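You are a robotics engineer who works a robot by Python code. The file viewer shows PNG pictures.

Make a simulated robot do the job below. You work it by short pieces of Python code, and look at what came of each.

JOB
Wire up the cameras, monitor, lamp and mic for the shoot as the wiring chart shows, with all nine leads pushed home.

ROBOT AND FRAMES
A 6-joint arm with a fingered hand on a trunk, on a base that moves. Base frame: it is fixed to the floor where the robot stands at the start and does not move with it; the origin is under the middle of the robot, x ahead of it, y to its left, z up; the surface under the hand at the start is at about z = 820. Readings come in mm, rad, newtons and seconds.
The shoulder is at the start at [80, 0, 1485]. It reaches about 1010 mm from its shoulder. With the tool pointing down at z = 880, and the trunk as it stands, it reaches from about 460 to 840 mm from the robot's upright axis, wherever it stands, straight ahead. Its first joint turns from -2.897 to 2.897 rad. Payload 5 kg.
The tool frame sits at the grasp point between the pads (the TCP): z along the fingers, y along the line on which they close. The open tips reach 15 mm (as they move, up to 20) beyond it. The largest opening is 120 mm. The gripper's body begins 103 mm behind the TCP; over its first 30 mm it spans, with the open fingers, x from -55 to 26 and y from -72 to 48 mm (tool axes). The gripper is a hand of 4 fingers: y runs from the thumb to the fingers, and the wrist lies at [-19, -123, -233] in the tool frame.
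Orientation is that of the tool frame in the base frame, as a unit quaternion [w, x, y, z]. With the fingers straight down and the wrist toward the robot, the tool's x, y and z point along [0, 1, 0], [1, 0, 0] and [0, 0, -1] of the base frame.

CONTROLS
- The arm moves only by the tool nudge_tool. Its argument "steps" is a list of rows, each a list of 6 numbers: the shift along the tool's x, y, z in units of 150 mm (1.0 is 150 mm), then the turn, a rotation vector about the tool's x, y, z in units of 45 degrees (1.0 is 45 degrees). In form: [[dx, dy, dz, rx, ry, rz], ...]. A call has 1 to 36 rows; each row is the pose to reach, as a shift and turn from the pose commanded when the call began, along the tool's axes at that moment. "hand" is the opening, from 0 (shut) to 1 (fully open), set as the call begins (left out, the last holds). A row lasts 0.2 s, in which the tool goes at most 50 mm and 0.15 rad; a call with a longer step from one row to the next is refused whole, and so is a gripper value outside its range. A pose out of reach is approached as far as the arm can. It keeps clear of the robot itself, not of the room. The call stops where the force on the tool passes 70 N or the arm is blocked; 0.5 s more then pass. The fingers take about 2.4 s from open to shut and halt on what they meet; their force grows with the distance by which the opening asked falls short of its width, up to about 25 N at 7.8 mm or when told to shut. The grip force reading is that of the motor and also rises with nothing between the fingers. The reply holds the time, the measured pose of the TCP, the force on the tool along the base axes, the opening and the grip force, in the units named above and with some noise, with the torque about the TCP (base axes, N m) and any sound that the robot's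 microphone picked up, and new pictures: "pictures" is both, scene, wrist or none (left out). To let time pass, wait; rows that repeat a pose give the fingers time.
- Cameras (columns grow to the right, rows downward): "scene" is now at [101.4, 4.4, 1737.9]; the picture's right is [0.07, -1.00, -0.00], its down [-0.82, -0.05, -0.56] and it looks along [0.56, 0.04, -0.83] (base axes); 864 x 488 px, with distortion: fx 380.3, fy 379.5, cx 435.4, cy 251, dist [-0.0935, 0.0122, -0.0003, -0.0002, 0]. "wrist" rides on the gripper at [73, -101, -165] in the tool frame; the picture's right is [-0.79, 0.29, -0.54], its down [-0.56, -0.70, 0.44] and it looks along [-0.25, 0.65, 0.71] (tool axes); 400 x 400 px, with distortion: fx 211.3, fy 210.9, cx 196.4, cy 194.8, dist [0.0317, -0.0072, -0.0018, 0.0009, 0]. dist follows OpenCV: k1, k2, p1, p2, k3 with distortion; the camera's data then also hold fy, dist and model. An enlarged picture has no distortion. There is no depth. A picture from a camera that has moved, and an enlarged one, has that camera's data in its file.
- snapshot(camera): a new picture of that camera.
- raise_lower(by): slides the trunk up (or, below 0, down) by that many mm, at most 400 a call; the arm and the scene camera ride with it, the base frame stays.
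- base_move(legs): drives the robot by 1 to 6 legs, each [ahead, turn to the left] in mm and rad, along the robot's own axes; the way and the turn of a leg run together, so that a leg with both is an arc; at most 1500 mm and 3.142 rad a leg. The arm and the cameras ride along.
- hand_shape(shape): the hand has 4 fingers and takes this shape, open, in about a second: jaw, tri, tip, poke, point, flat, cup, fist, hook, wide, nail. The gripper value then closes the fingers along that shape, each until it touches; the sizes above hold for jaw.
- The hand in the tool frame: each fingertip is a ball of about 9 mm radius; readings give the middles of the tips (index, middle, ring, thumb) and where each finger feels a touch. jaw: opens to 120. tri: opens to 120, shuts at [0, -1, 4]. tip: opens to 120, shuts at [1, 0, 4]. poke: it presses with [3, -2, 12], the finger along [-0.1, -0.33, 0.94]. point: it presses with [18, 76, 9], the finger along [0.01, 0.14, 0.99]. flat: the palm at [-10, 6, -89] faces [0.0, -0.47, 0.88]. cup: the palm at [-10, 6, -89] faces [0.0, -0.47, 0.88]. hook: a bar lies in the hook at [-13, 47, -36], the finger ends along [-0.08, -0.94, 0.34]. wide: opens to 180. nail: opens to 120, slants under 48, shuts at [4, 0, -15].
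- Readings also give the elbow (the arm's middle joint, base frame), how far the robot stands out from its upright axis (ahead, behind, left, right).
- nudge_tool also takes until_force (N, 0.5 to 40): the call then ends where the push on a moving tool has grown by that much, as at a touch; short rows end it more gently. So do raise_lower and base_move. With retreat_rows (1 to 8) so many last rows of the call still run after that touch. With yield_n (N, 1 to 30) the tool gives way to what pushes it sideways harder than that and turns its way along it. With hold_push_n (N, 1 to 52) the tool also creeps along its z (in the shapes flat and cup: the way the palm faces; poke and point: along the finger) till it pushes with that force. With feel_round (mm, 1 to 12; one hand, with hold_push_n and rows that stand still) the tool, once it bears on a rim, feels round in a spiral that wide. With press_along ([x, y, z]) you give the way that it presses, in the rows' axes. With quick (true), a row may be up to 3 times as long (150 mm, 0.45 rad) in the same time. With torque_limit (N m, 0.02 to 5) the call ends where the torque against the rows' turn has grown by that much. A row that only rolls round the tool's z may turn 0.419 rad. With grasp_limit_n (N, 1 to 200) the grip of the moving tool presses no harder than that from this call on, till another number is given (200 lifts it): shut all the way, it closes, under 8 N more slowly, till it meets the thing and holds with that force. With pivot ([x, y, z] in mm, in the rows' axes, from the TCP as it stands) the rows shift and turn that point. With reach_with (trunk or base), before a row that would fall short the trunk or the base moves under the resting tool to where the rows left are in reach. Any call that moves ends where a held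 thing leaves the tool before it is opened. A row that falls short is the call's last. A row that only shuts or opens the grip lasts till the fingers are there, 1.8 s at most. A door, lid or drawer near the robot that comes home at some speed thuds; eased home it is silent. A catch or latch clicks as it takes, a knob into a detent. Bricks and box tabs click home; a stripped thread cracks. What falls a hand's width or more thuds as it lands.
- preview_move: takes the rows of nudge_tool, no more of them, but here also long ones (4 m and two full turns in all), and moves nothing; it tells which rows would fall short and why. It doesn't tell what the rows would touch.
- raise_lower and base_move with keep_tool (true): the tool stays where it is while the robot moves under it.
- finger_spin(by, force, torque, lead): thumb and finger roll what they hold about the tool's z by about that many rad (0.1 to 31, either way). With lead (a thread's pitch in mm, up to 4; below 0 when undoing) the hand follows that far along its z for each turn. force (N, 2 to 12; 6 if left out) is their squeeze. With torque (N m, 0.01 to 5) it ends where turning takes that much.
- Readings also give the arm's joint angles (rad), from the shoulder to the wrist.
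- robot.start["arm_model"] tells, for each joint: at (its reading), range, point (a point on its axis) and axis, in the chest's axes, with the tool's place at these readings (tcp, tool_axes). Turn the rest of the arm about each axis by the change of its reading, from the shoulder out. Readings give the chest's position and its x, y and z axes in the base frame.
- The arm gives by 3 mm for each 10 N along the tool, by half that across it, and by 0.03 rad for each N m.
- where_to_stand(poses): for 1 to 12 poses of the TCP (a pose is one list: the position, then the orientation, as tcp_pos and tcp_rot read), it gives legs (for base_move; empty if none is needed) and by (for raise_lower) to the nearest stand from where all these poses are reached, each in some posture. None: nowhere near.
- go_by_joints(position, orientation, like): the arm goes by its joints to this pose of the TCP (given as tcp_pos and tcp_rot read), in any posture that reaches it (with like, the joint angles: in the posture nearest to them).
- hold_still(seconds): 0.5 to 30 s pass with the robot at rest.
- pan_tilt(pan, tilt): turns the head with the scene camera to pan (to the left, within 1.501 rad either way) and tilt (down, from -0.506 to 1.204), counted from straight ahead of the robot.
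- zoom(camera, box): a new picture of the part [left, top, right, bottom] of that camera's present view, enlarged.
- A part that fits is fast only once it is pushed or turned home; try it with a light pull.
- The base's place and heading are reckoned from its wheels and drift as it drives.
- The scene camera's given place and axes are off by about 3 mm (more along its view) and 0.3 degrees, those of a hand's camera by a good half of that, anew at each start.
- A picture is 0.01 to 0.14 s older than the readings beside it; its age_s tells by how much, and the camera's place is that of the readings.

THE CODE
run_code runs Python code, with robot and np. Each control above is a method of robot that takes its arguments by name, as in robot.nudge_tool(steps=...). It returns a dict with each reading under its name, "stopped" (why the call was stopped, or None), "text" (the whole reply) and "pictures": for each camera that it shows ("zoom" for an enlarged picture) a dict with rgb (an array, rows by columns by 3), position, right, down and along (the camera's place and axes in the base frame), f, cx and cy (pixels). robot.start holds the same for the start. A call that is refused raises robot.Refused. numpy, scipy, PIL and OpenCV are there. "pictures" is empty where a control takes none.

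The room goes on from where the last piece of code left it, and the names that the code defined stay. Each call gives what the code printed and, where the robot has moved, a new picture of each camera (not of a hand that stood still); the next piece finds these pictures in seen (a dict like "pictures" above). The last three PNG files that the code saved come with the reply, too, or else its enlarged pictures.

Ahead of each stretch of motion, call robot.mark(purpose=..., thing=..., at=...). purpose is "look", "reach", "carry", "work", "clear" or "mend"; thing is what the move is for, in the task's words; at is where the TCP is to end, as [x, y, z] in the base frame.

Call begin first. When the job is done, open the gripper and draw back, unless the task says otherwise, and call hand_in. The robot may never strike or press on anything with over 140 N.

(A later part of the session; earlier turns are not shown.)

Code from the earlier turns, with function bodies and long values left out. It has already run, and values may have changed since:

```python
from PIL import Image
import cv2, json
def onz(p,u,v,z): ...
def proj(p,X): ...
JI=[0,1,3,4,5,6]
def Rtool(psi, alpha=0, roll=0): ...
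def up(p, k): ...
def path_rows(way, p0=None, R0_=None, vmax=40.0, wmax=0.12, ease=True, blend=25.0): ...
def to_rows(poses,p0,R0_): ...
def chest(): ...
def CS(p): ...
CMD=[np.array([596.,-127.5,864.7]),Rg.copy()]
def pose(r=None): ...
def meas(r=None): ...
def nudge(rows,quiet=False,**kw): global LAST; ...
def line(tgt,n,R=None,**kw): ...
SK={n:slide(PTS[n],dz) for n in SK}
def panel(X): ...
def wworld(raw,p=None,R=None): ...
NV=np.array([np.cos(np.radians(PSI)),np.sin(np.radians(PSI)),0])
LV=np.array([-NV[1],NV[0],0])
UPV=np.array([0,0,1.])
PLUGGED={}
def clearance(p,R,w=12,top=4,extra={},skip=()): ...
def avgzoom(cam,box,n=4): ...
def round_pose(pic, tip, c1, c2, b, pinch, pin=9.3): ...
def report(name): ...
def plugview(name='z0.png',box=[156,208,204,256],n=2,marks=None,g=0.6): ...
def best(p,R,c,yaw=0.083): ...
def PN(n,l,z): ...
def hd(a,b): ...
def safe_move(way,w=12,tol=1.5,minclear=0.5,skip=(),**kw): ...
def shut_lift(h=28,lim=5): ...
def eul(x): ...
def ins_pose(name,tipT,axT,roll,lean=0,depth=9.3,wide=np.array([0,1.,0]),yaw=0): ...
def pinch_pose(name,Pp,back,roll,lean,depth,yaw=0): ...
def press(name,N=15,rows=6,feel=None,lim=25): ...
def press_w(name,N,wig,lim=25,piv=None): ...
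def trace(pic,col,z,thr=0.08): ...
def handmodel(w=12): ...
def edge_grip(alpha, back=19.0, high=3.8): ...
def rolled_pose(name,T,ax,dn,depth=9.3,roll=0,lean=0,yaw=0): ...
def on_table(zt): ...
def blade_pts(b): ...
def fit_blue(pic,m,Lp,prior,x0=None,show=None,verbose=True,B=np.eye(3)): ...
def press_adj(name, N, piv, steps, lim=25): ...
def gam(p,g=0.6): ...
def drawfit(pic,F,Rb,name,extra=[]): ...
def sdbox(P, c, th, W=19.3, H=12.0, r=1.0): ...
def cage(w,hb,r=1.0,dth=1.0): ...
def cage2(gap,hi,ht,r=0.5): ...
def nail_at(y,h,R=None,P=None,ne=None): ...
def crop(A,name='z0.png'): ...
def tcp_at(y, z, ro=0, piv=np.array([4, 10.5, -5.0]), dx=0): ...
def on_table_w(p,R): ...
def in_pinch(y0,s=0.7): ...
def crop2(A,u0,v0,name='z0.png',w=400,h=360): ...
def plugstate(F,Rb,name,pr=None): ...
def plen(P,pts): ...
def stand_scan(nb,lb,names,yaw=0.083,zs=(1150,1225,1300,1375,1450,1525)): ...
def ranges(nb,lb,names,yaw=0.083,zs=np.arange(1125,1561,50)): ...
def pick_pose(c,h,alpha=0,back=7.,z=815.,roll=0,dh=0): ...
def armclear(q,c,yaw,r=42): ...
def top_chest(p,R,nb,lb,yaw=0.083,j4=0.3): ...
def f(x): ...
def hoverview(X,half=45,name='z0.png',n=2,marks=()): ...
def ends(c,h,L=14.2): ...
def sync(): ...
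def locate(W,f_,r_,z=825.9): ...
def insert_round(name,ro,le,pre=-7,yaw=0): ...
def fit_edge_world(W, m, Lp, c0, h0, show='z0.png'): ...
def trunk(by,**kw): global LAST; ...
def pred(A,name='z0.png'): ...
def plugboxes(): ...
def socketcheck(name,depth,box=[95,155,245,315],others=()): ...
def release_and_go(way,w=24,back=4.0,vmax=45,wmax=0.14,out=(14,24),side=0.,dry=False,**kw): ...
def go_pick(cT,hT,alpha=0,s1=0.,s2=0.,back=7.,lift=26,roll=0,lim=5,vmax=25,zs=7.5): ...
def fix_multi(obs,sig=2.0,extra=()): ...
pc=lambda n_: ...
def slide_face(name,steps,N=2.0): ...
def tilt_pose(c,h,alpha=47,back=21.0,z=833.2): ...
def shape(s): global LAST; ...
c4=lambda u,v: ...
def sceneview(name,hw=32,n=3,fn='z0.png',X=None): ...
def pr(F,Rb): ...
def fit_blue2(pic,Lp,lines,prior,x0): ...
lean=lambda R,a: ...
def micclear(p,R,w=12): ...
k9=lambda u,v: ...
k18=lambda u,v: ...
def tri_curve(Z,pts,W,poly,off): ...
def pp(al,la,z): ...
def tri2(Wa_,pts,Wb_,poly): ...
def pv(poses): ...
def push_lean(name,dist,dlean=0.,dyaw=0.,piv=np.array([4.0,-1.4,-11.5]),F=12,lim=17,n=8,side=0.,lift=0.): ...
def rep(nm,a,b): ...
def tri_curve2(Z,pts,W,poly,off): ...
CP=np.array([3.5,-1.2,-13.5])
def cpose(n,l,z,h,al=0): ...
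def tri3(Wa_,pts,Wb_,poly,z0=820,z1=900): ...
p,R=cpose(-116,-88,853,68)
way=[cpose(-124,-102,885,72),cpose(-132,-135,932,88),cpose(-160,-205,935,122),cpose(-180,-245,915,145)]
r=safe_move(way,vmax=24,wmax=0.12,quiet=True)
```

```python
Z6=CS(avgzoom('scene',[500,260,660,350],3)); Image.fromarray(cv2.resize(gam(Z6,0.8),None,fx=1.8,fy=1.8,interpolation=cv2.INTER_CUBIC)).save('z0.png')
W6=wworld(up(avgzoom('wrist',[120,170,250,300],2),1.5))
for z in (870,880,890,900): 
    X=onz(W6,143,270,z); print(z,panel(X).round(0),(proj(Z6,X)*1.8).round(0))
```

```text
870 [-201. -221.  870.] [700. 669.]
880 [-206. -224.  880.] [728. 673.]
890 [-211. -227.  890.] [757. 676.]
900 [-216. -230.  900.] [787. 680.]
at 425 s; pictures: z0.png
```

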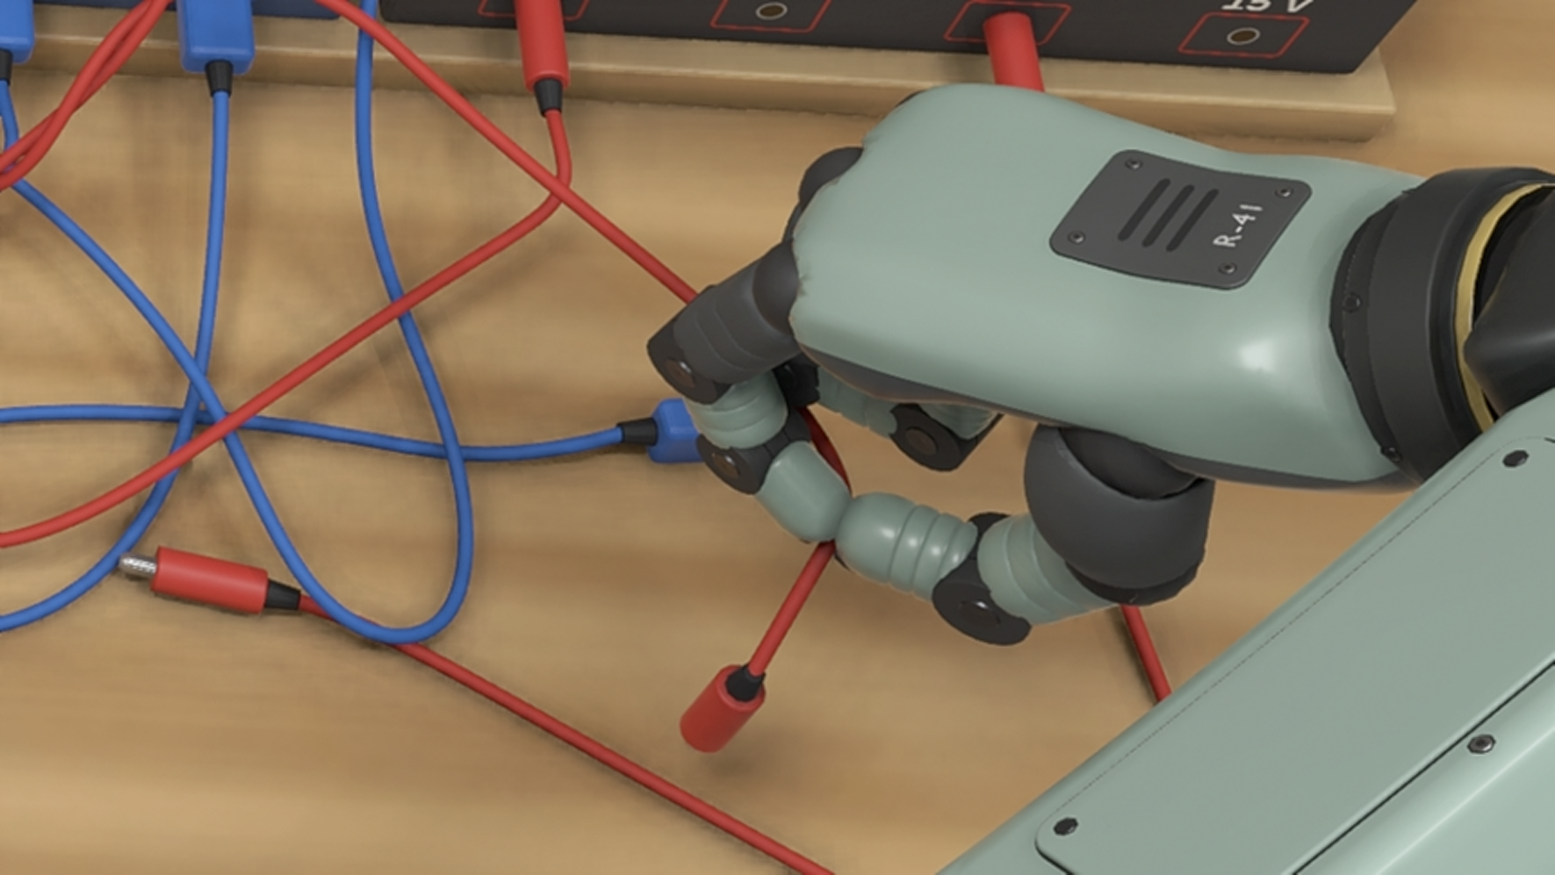

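```python
way=[cpose(-170,-247,897,148),cpose(-150,-258,870,152),cpose(-118,-273,843,155)]
r=safe_move(way,vmax=15,blend=10.,quiet=True); print(r['stopped'],r['contact_force'])
P=plugview('z1.png',box=[90,150,240,300],marks=[CP])
Z6=CS(avgzoom('scene',[520,270,648,342],2)); Image.fromarray(cv2.resize(gam(Z6,0.8),None,fx=1.5,fy=1.5,interpolation=cv2.INTER_CUBIC)).save('z0.png')
```

```text
ik err 0.0 q end [ 0.84  0.65  0.89  0.62 -1.74 -1.85] clear (15.5, 'index', 'table')
None [-4.8, 1.3, 9.1]
at 427 s; pictures: scene, wrist, z1.png, z0.png
```

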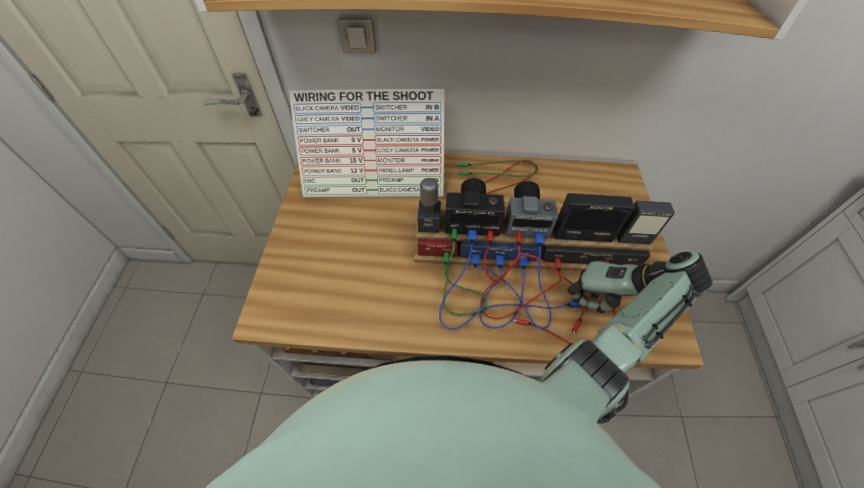

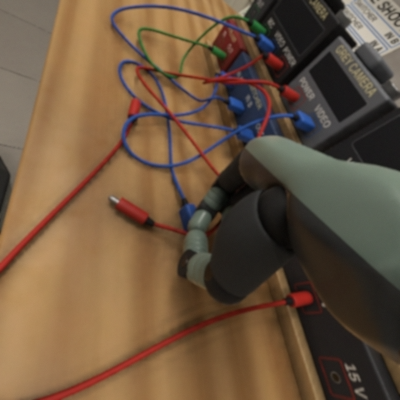

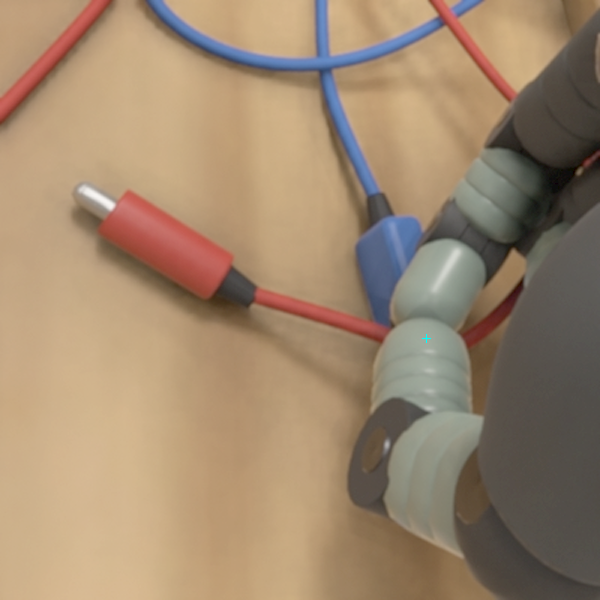

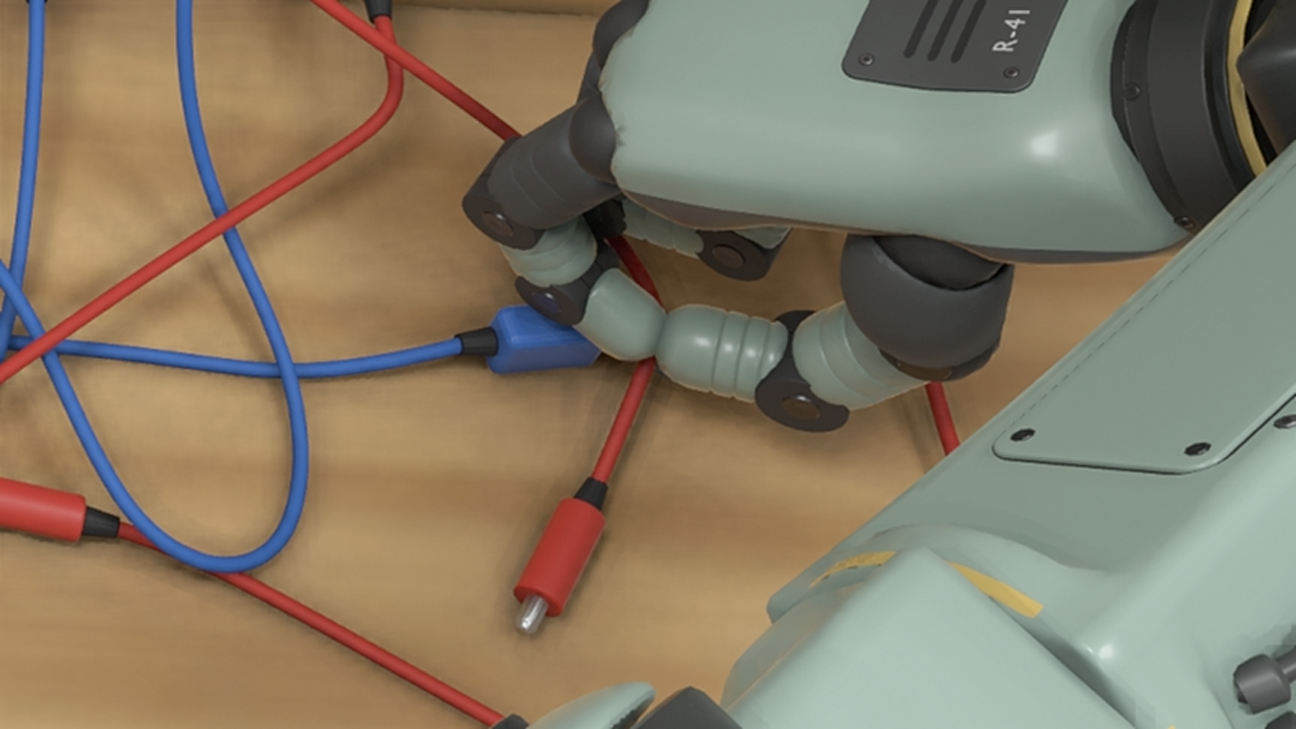

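```python
W6=wworld(up(avgzoom('wrist',[90,150,240,300],1),1.5),*meas()); c1,h1=locate(W6,(113,212),(221,276))
p0,R0_=pose(); r=line(p0+UPV*9,2,quiet=True); print(r['contact_force'])
pk,Rk=pick_pose(c1,h1); p0,R0_=pose()
robot.mark(purpose='reach',thing='red lead plug for power bank 9 V',at=[float(v) for v in pk])
poses=[(p0+UPV*1,R0_),(p0+UPV*3,R0_),(p0+UPV*8,R0_)]+path_rows([(p0+UPV*24,R0_),(pk+UPV*48,Rk)],p0+UPV*8,R0_,vmax=22,blend=10.)
r=nudge(to_rows(poses,p0,R0_),hand=23/120,quiet=True); print(r['stopped'],r['contact_force'])
sync(); W2=hoverview(c1,half=60,marks=ends(c1,h1),name='z1.png')
```

```text
[ 612.4 -267.5  825.9] [-172.1 -244.2  825.9] hd 156.3 len 27.9
[-0.5, 1.0, 0.5]
None [-0.2, 0.4, -0.1]
sync preview [ 622.  -270.   863.1] meas [ 621.8 -270.6  863.7] dR [-0.02  0.06  0.01]
mark [275.8 329.3]
mark [325.5 358.6]
mark [471.  444.4]
mark [515.2 470.5]
at 431 s; pictures: scene, wrist, z1.png
```

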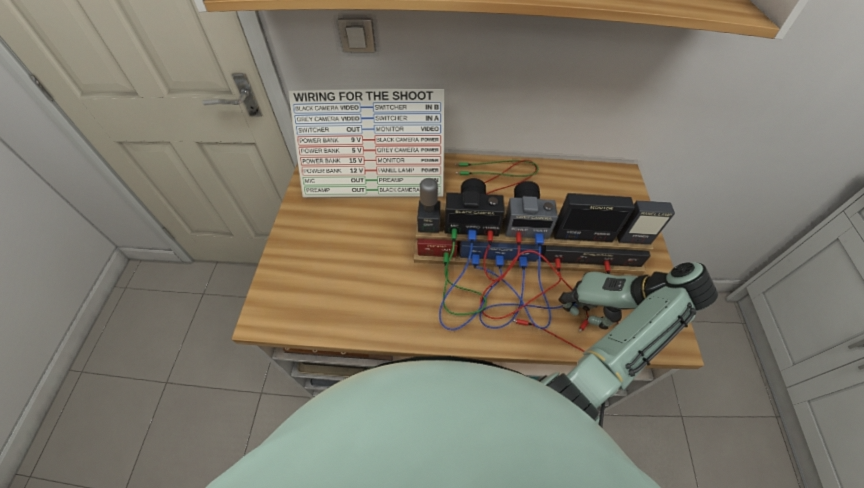

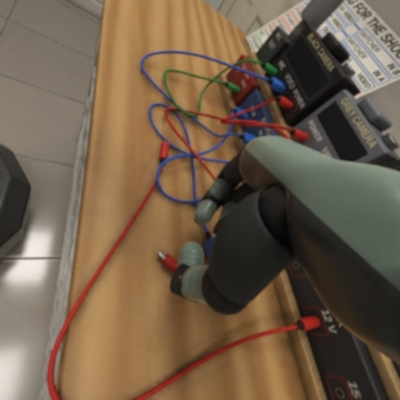

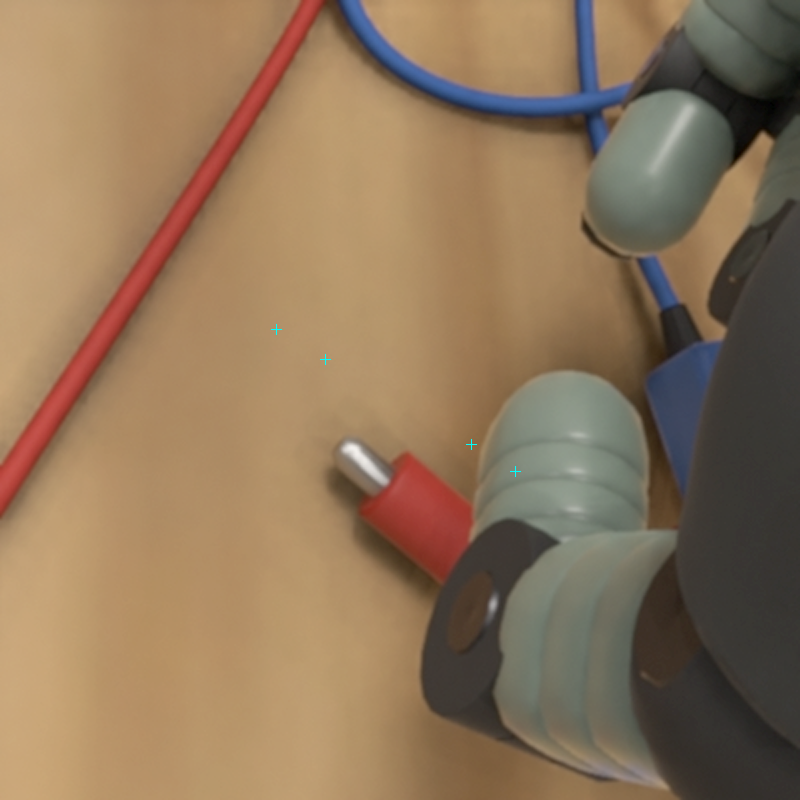

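```python
Fq=onz(W2,385,483,825.9); A_=onz(W2,457,544.5,825.9); h1=hd(Fq,A_); c1=Fq-Rtool(h1,0)[:,0]*14; print(panel(c1),h1,hd(onz(W2,343,446,825.9),Fq))
Z6=CS(avgzoom('scene',[530,275,626,345],3)); img=gam(Z6,0.8).copy()
for X in ends(c1,h1): 
    u,v=proj(Z6,X); cv2.drawMarker(img,(int(round(u)),int(round(v))),(0,255,255),cv2.MARKER_CROSS,7,1)
Image.fromarray(cv2.resize(img,None,fx=1.6,fy=1.6,interpolation=cv2.INTER_CUBIC)).save('z0.png')
for ro in (-5,0,5):
  for le in (0,5,9):
    p,R=ins_pose('V9',np.array([34.,-4,-10]),np.array([0.995,-0.08,0.05]),ro,le,9.8); q,e=best(p,R,chest()[0]); print(ro,le,round(e,1),q[JI].round(2),clearance(p,R,11,4))
```

```text
[-164.752 -265.966  825.9  ] 145.34759070694193 144.44022961470546
-5 0 0.0 [ 0.36  0.47  1.21 -0.69 -1.42  1.32] [(-3.6, 'cam', 'GCbtn'), (3.9, 'cam', 'GC'), (8.6, 'thumb', 'plug V5'), (9.0, 'cam', 'GChump')]
-5 5 0.0 [ 0.38  0.42  1.27 -0.66 -1.36  1.36] [(0.1, 'cam', 'GCbtn'), (6.9, 'cam', 'GC'), (8.4, 'thumb', 'plug V5'), (9.5, 'cam', 'GChump')]
-5 9 0.0 [ 0.39  0.38  1.31 -0.64 -1.31  1.39] [(7.2, 'thumb', 'plug V5'), (7.3, 'cam', 'GCbtn'), (8.4, 'cam', 'GC'), (9.0, 'thumb', 'base')]
0 0 0.0 [ 0.39  0.49  1.21 -0.6  -1.45  1.27] [(1.7, 'cam', 'MON'), (6.2, 'cam', 'GCbtn'), (9.7, 'thumb', 'low'), (10.1, 'thumb', 'plug V5')]
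0 5 0.0 [ 0.41  0.44  1.28 -0.57 -1.39  1.3 ] [(3.0, 'cam', 'MON'), (9.5, 'thumb', 'plug V5'), (9.8, 'cam', 'GCbtn'), (10.5, 'thumb', 'low')]
0 9 0.0 [ 0.42  0.4   1.32 -0.54 -1.34  1.32] [(3.1, 'cam', 'MON'), (9.3, 'thumb', 'plug V5'), (9.6, 'index', 'base'), (10.0, 'thumb', 'base')]
5 0 0.0 [ 0.43  0.51  1.2  -0.51 -1.48  1.23] [(-11.9, 'cam', 'MON'), (9.7, 'thumb', 'low'), (11.2, 'index', 'low'), (12.4, 'thumb', 'plug V5')]
5 5 0.0 [ 0.44  0.46  1.27 -0.47 -1.42  1.25] [(-11.9, 'cam', 'MON'), (10.6, 'index', 'base'), (10.8, 'thumb', 'low'), (11.3, 'index', 'low')]
5 9 0.0 [ 0.45  0.42  1.32 -0.45 -1.37  1.27] [(-11.2, 'cam', 'MON'), (8.8, 'index', 'base'), (10.9, 'thumb', 'plug V5'), (11.0, 'thumb', 'base')]
at 431 s; pictures: z0.png
```

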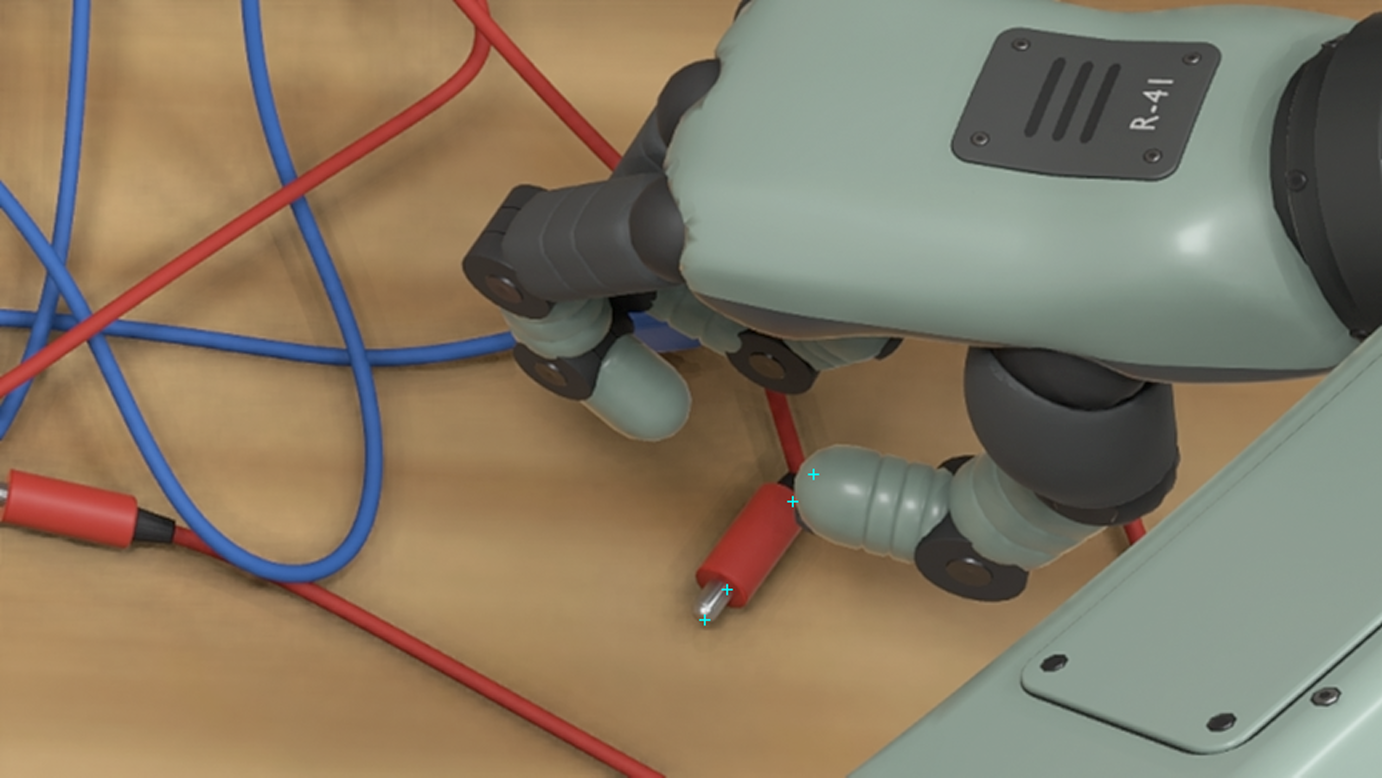

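```python
go_pick(c1,h1,alpha=4,s1=1,s2=1,back=7.5,lift=0)
r=shut_lift(26)
P=plugview('z0.png')
```

```text
near None [-0.1, 0.4, 0.0] None
down z 814.5 [0.0, -0.3, 0.7] [None, [-17.6, 39.4, -26.8], None, None] stopped in row 5: th
shut: w 4.1 ff 5.1 touch [[4.2, 4.2, -12.4], None, None, [3.6, -7.7, -14.0]] z 814.2
lift: w 3.9 ff 5.1 touch [[3.7, 2.9, -12.0], None, None, [3.7, -8.9, -13.0]] tips [6.3, 9.7, -13.9] [3.0, -14.2, -15.2] stop None
at 436 s; pictures: scene, wrist, z0.png
```

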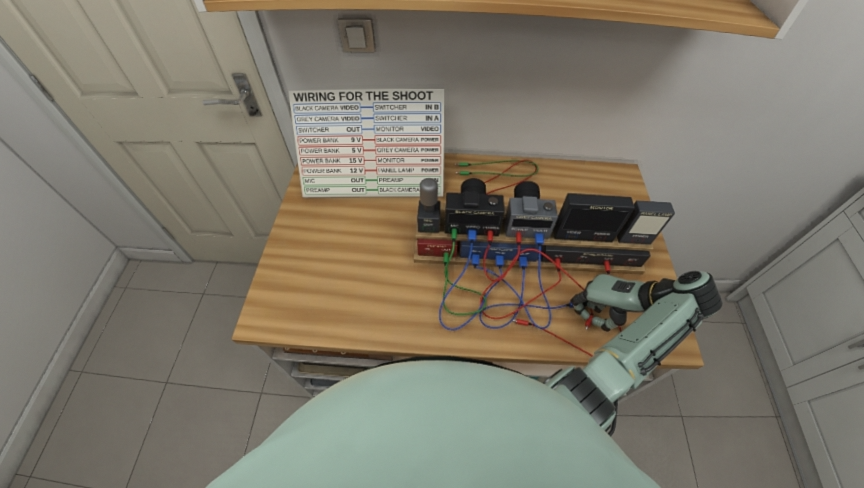

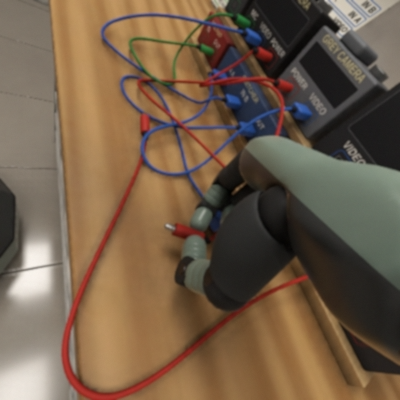

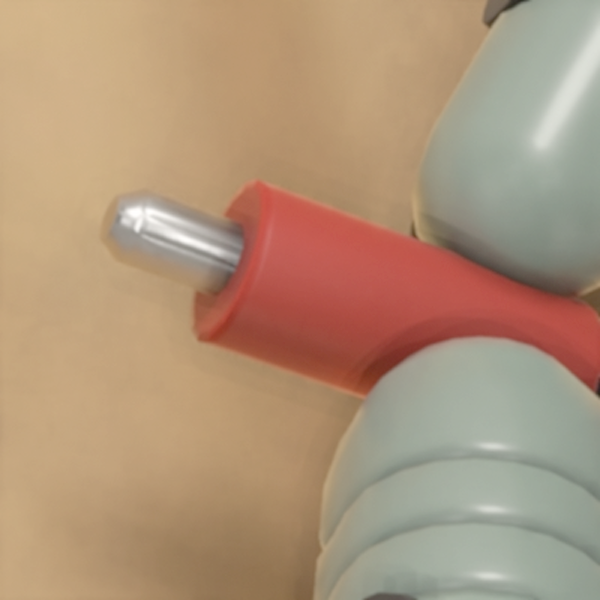

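```python
tipT,axT=round_pose(P,(112,222),(260,181),(200,340),24,(3.8,-2.4,-11.),9.3)
for ro in (-5,-3,0):
  for le,ya in ((4,0),(4,4),(7,4)):
    p,R=ins_pose('V9',tipT,axT,ro,le,9.8,yaw=ya); print(ro,le,ya,clearance(p,R,11,3))
p1,R1=ins_pose('V9',tipT,axT,-3,4,-45,yaw=2); p1=p1+UPV*25
way=[(PN(-150,-262,915),Rtool(125,3)),(PN(-125,-262,945),Rtool(70,5)),(PN(-100,-272,925),Rtool(28,8)),(p1,R1)]
robot.mark(purpose='carry',thing='red lead plug to power bank 9 V',at=[float(v) for v in ins_pose('V9',tipT,axT,-3,4,-14,yaw=2)[0]])
r=safe_move(way,vmax=30,wmax=0.13,hand=0,grasp_limit_n=8,minclear=4)
sync(); P=plugview('z1.png')
Z6=CS(avgzoom('scene',[490,235,650,325],2)); Image.fromarray(cv2.resize(gam(Z6,0.8),None,fx=1.6,fy=1.6,interpolation=cv2.INTER_CUBIC)).save('z0.png')
```

```text
face [23.898 -6.477 -9.407] tip [32.972 -8.37  -8.66 ] yaw -11.8 pitch 4.6 dia 11.93 grip behind face 20.6 miss 0.1 tip px [110.041 218.832]
-5 4 0 [(2.5, 'cam', 'GCbtn'), (5.4, 'thumb', 'low'), (8.1, 'cam', 'MON')]
-5 4 4 [(2.7, 'cam', 'GCbtn'), (8.1, 'thumb', 'low'), (10.0, 'cam', 'GC')]
-5 7 4 [(7.2, 'cam', 'GCbtn'), (8.4, 'thumb', 'low'), (9.8, 'cam', 'MON')]
-3 4 0 [(2.5, 'cam', 'MON'), (5.5, 'thumb', 'low'), (6.5, 'cam', 'GCbtn')]
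-3 4 4 [(4.8, 'cam', 'MON'), (6.4, 'cam', 'GCbtn'), (8.1, 'thumb', 'low')]
-3 7 4 [(4.2, 'cam', 'MON'), (8.5, 'thumb', 'low'), (10.3, 'thumb', 'base')]
0 4 0 [(-6.3, 'cam', 'MON'), (5.6, 'thumb', 'low'), (10.7, 'thumb', 'plug V5')]
0 4 4 [(-4.0, 'cam', 'MON'), (8.2, 'thumb', 'low'), (11.8, 'index', 'low')]
0 7 4 [(-4.6, 'cam', 'MON'), (8.7, 'thumb', 'low'), (10.9, 'thumb', 'base')]
ik err 0.0 q end [ 0.42  0.32  1.52 -0.62 -1.5   1.31] clear (26.8, 'cam', 'MON')
t 441.4 p [ 709.7 -292.1  866.9] F [0.1, 0.2, -0.4] T [-0.02, 0.01, 0.0] w 3.4 ff 8.5 stop None
   tips [5.0, 10.3, -14.3] [2.4, -14.5, -17.0] q [0.424, 0.316, 0.0, 1.515, -0.614, -1.494, 1.302]
   > touch: [[3.0, 2.9, -12.0], -, -, [4.6, -7.1, -14.0]]
   > joints allow a turn about the tool's z of: [1.745, -4.014]
   cmd [ 709.899 -292.445  868.128] fk [ 710.028 -291.766  866.269] dR [0.074 0.189 0.514]
sync preview [ 709.3 -291.7  866.7] meas [ 709.9 -291.9  866.6] dR [-0.11  0.06  0.07]
at 441 s; pictures: scene, wrist, z1.png, z0.png
```

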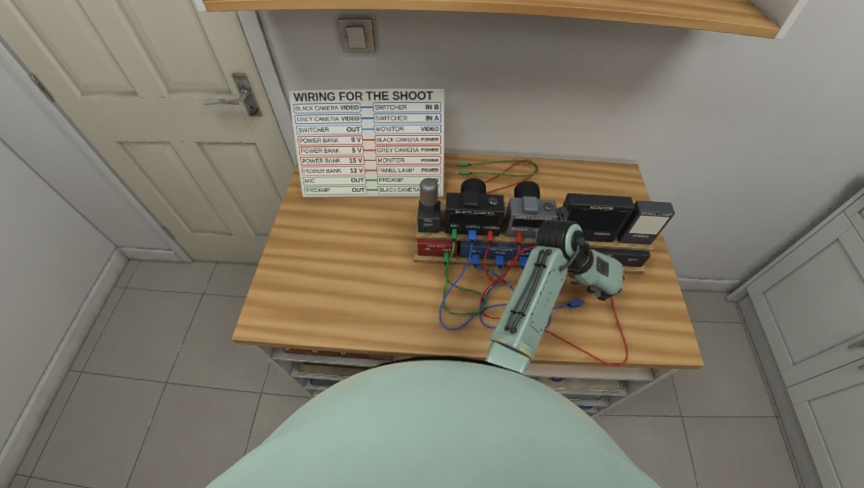

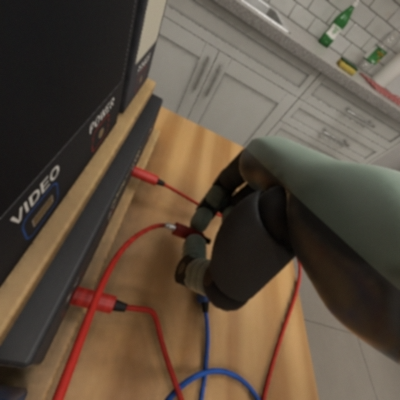

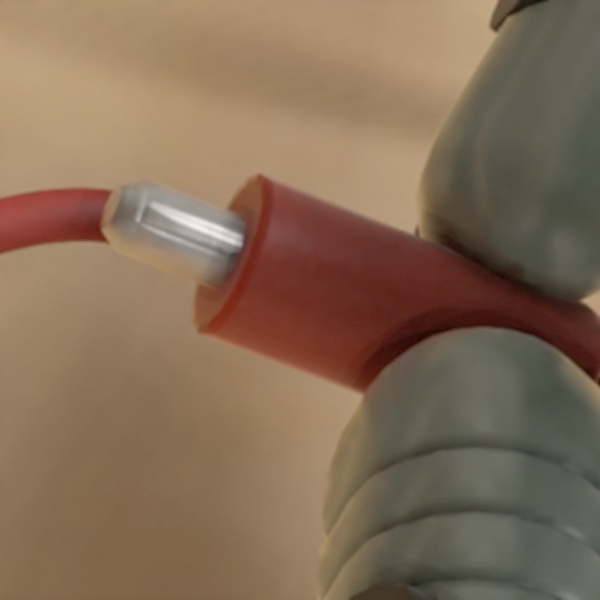

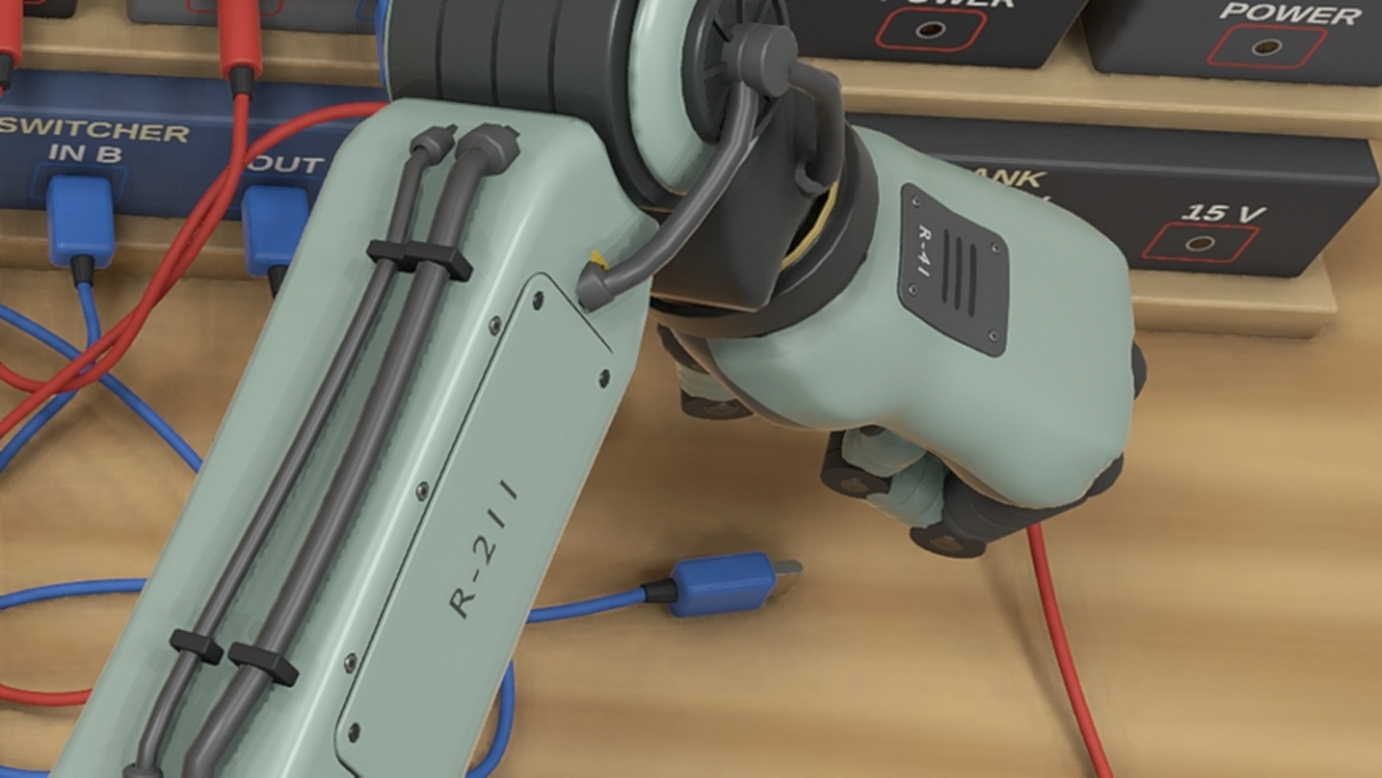

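```python
tipT,axT=round_pose(P,(112,214),(262,176),(200,332),23,(3.8,-2.1,-11.3),9.3)
p1,R1=ins_pose('V9',tipT,axT,-4.5,5,-12,yaw=3); p1=p1+UPV*1.0
r=safe_move([(p1,R1)],vmax=14,quiet=True,minclear=3); report('V9')
P=plugview('z1.png',box=[130,190,220,280],marks=[tipT])
```

```text
face [24.075 -6.081 -9.568] tip [33.175 -7.842 -8.805] yaw -11.0 pitch 4.7 dia 11.79 grip behind face 20.7 miss 0.1 tip px [111.442 210.659]
ik err 0.0 q end [ 0.4   0.36  1.36 -0.64 -1.38  1.39] clear (11.7, 'cam', 'MON')
   tip rel socket: meas [-11.5   0.5   0.3] cmd [-12.   0.   1.] F panel [-1.1 -0.9  0.5]
at 443 s; pictures: scene, wrist, z1.png
```

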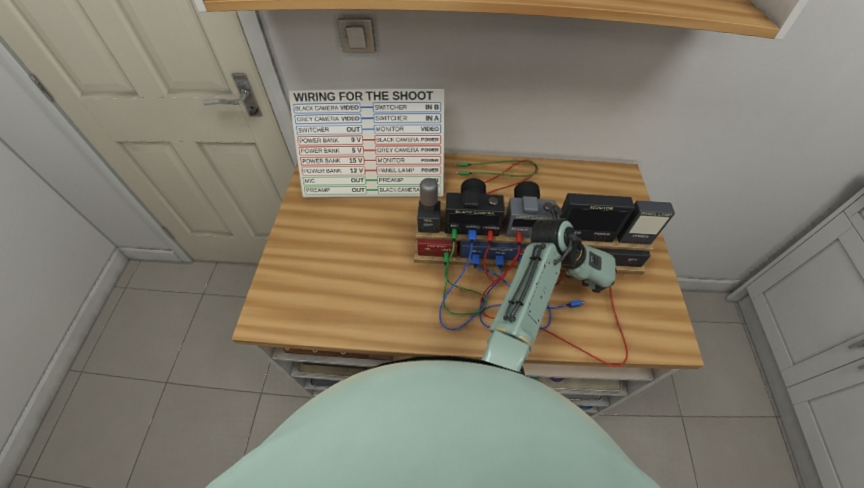

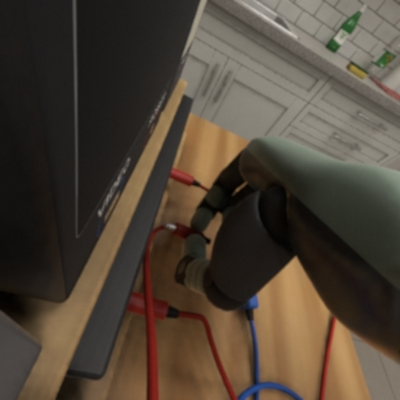

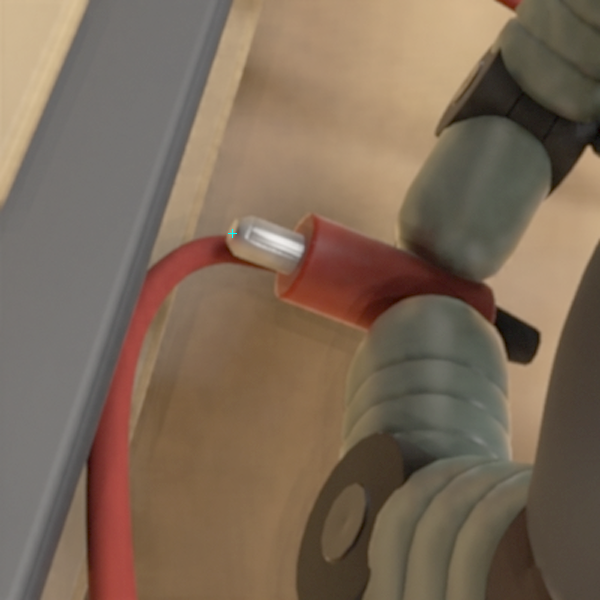

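```python
def ringview(name,box,fn,pr=None):
    Wb=wworld(up(avgzoom('wrist',box,2),2),*(pr or pose())); img=gam(Wb,0.55).copy()
    for nm in name:
      for dn_ in (0,28):
        pts=np.array([proj(Wb,SK[nm]-NV*dn_+5.95*(LV*np.cos(a)+UPV*np.sin(a))) for a in np.linspace(0,2*np.pi,40)]); cv2.polylines(img,[pts.round().astype(np.int32)],True,(255,255,0),1)
      X=SK[nm]-NV*28; print(nm,'px/mm n,l,z',[((proj(Wb,X+v_)-proj(Wb,X))).round(1) for v_ in (NV,LV,UPV)])
    Image.fromarray(img).save(fn); return Wb
Wa=ringview(['V12'],[155,150,215,210],'z0.png'); Wb=ringview(['V5'],[115,270,195,350],'z1.png'); print(panel(Wb['position']))
print(clearance(*ins_pose('V9',tipT,axT,-4.5,5,10.5,yaw=3),11,4))
```

```text
V12 px/mm n,l,z [array([-11. ,  -4.6]), array([-1.8,  8.3]), array([ 4.7, -7.6])]
V5 px/mm n,l,z [array([-13.6,  -3.6]), array([-3.5, 15.9]), array([ 4.3, -2.8])]
[  12.487 -172.009 1015.732]
[(4.3, 'cam', 'GCbtn'), (7.5, 'thumb', 'low'), (9.6, 'cam', 'MON'), (10.3, 'thumb', 'base')]
at 443 s; pictures: z0.png, z1.png
```

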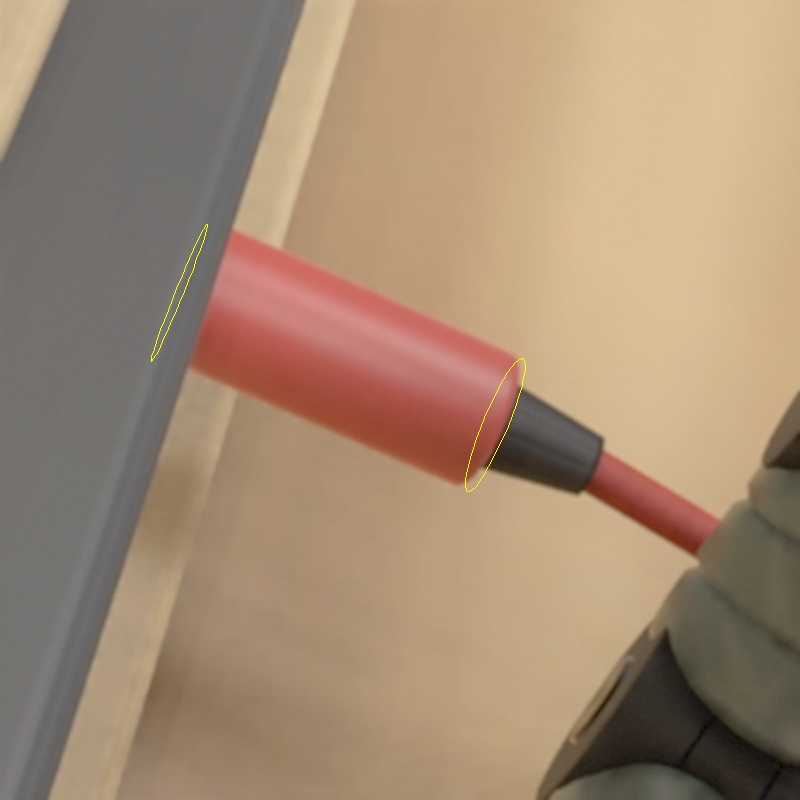

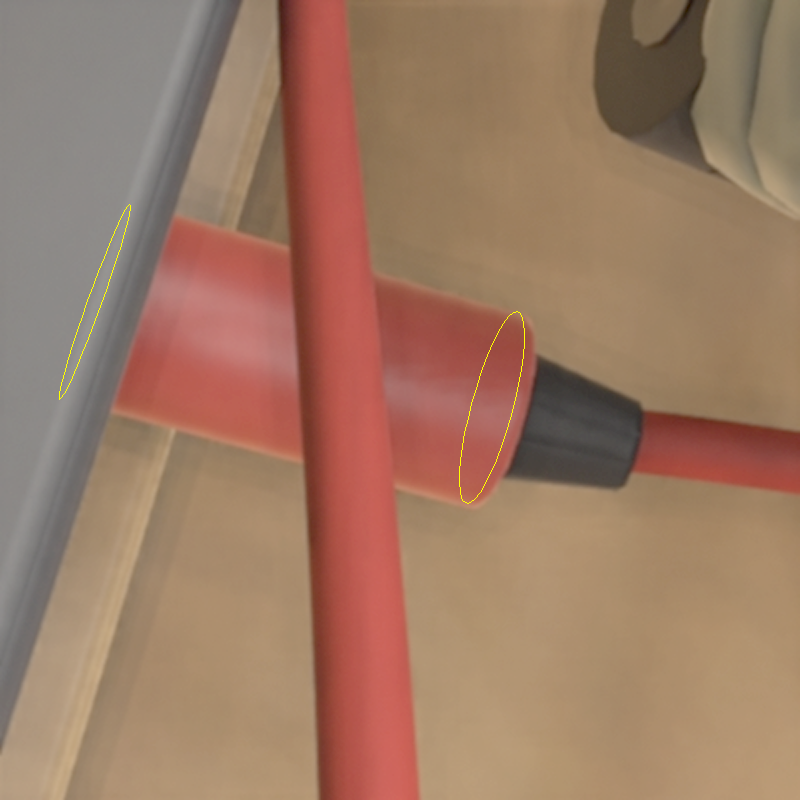

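```python
p1,R1=ins_pose('V9',tipT,axT,-3.5,5.5,-4,yaw=2); p1=p1+UPV*0.6
print(clearance(p1+NV*14.5,R1,11,3))
robot.mark(purpose='work',thing='push the red plug into power bank 9 V',at=[float(v) for v in p1+NV*13.3])
r=line(p1,2,R=R1,quiet=True); report('V9')
r=line(p1+NV*9,6,until_force=3,quiet=True); CMD[1]=R1; print(r['stopped'],r['fingertips'][0],r['fingertips'][3],r['finger_force'],r.get('touch')); report('V9')
P2=plugview('z1.png',box=[150,200,214,264],marks=[tipT,tipT-axT*9.3,tipT-axT*37.3])
```

```text
[(6.2, 'cam', 'MON'), (6.9, 'cam', 'GCbtn'), (6.9, 'thumb', 'low')]
   tip rel socket: meas [-4.  -0.1  1.2] cmd [-4.   0.   0.6] F panel [ 0.2 -0.4  0.1]
stopped in row 6: the force on the tool changed by as much as was asked; the commanded pose now lies on the row's line, as far along as the tool got [5.0, 10.3, -14.3] [2.4, -14.9, -17.4] 7.6 [[3.4, 3.1, -12.2], None, None, [3.4, -7.0, -12.9]]
   tip rel socket: meas [ 3.1 -0.2  1. ] cmd [ 3.1 -0.1  0.9] F panel [-1.3  0.4  0.3]
at 446 s; pictures: scene, wrist, z1.png
```

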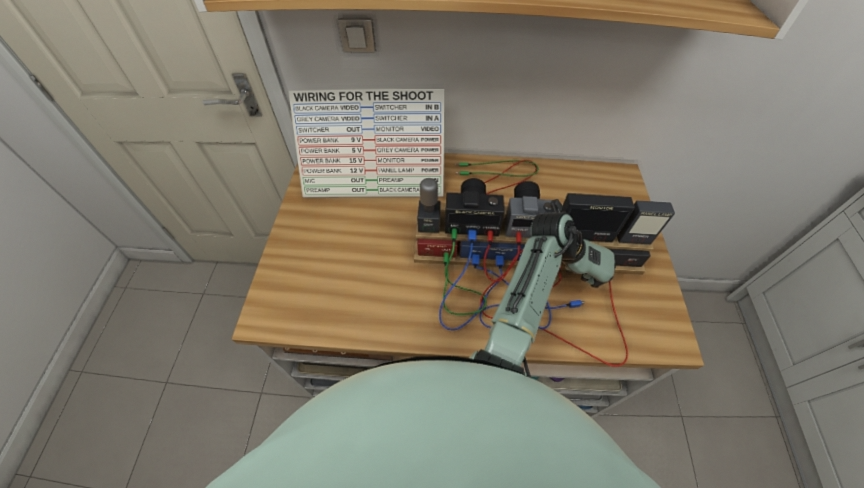

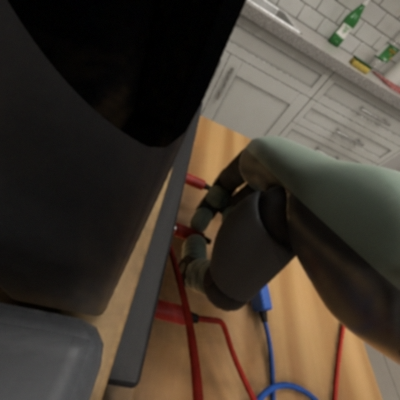

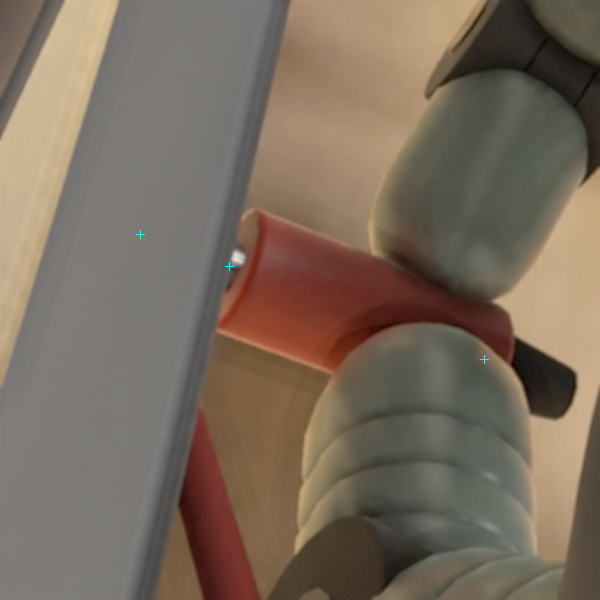

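```python
r=push_lean('V9',11,dlean=0.5,side=0.7,lift=1.2,lim=15)
```

```text
push: stop None | heard [] w 2.5 ff 15.0 touch [[3.7, 3.2, -11.3], None, None, [3.1, -6.6, -12.5]] T [0.03, -0.13, 0.05] [5.0, 10.3, -14.3] [0.1, -13.6, -17.1]
   tip rel socket: meas [8.9 0.2 0.5] cmd [14.1  0.6  2.3] F panel [-11.4   0.1   0. ]
at 448 s; pictures: scene, wrist
```

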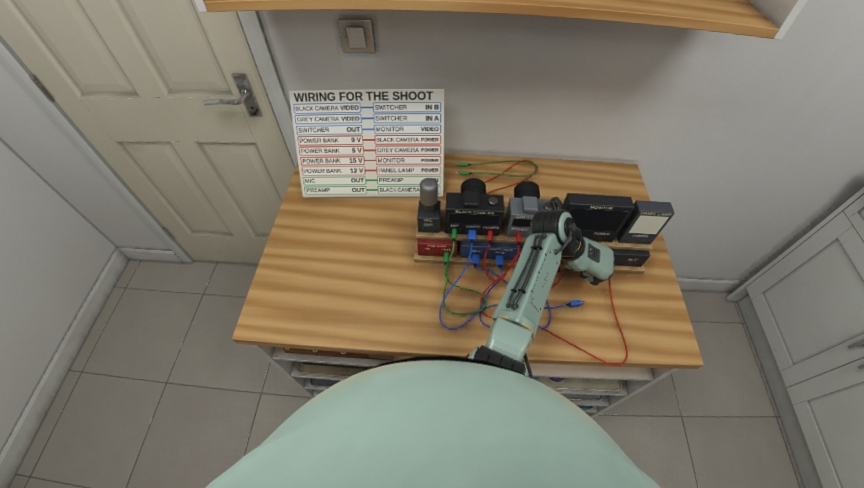

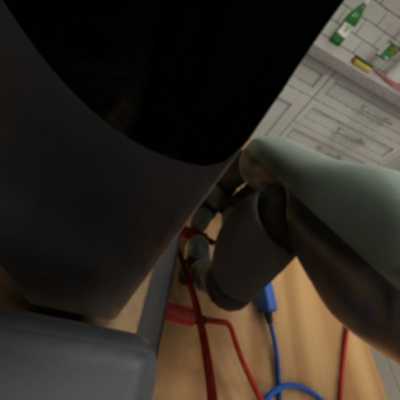

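```python
r=press_adj('V9',15.5,np.array([3.0,-1.8,-11.5]),[(0.4,0.4,0,0,0),(0.8,0.8,-0.2,0,0),(1.2,1.2,-0.4,0,0),(1.6,1.6,-0.6,0,0),(1.8,1.8,-0.7,0,0)],lim=18)
P2=plugview('z1.png',box=[160,200,230,270])
```

```text
['touch: [[3.1, 4.3, -11.2], -, -, [1.6, -6.0, -13.0]]', 'heard: snap'] T [0.02, -0.1, 0.02] w 2.3 ff 18.0 [5.0, 10.3, -14.3] [1.0, -13.2, -17.2]
   tip rel socket: meas [13.6  2.   4.3] cmd [13.6  2.   4.2] F panel [-9.   0.2  0.4]
at 449 s; pictures: scene, wrist, z1.png
```

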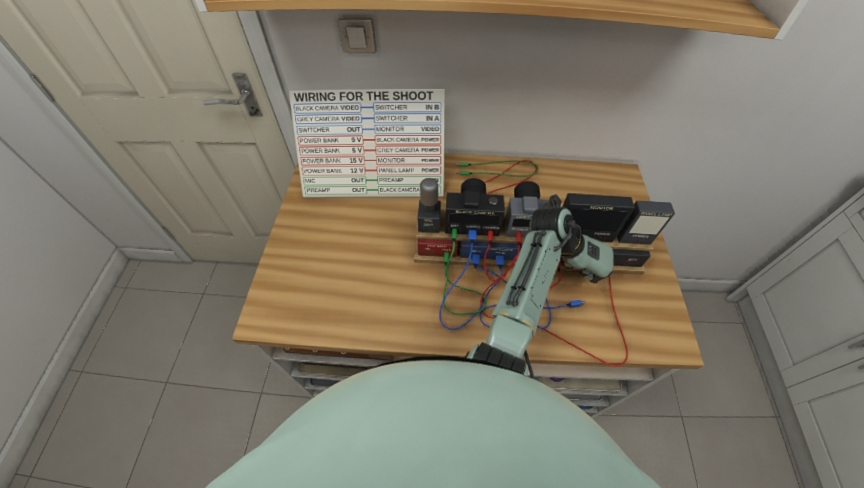

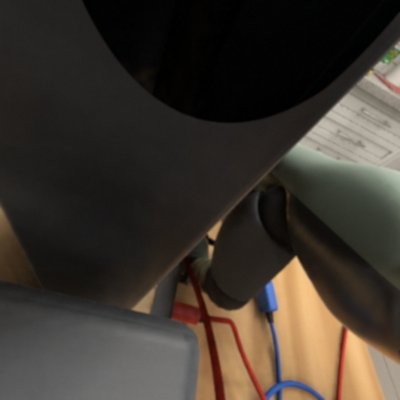

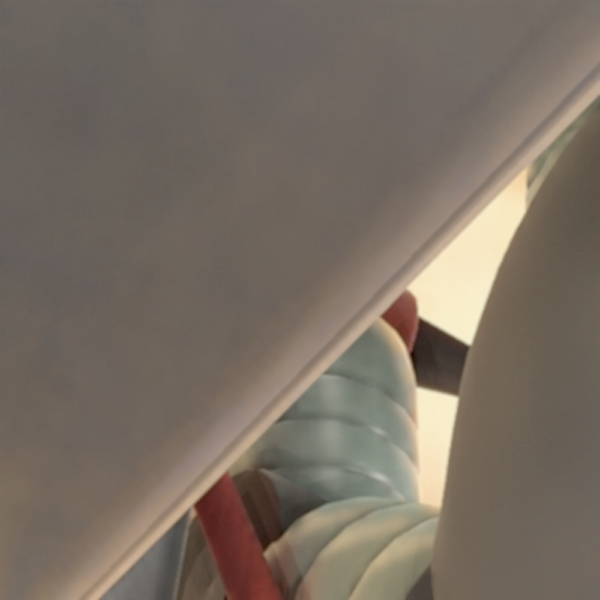

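```python
PLUGGED['V9']='red'
Z7=CS(avgzoom('scene',[552,290,600,317],4)); Image.fromarray(cv2.resize(gam(Z7,0.8),None,fx=1.5,fy=1.5,interpolation=cv2.INTER_CUBIC)).save('z0.png')
```

```text
at 449 s; pictures: z0.png
```

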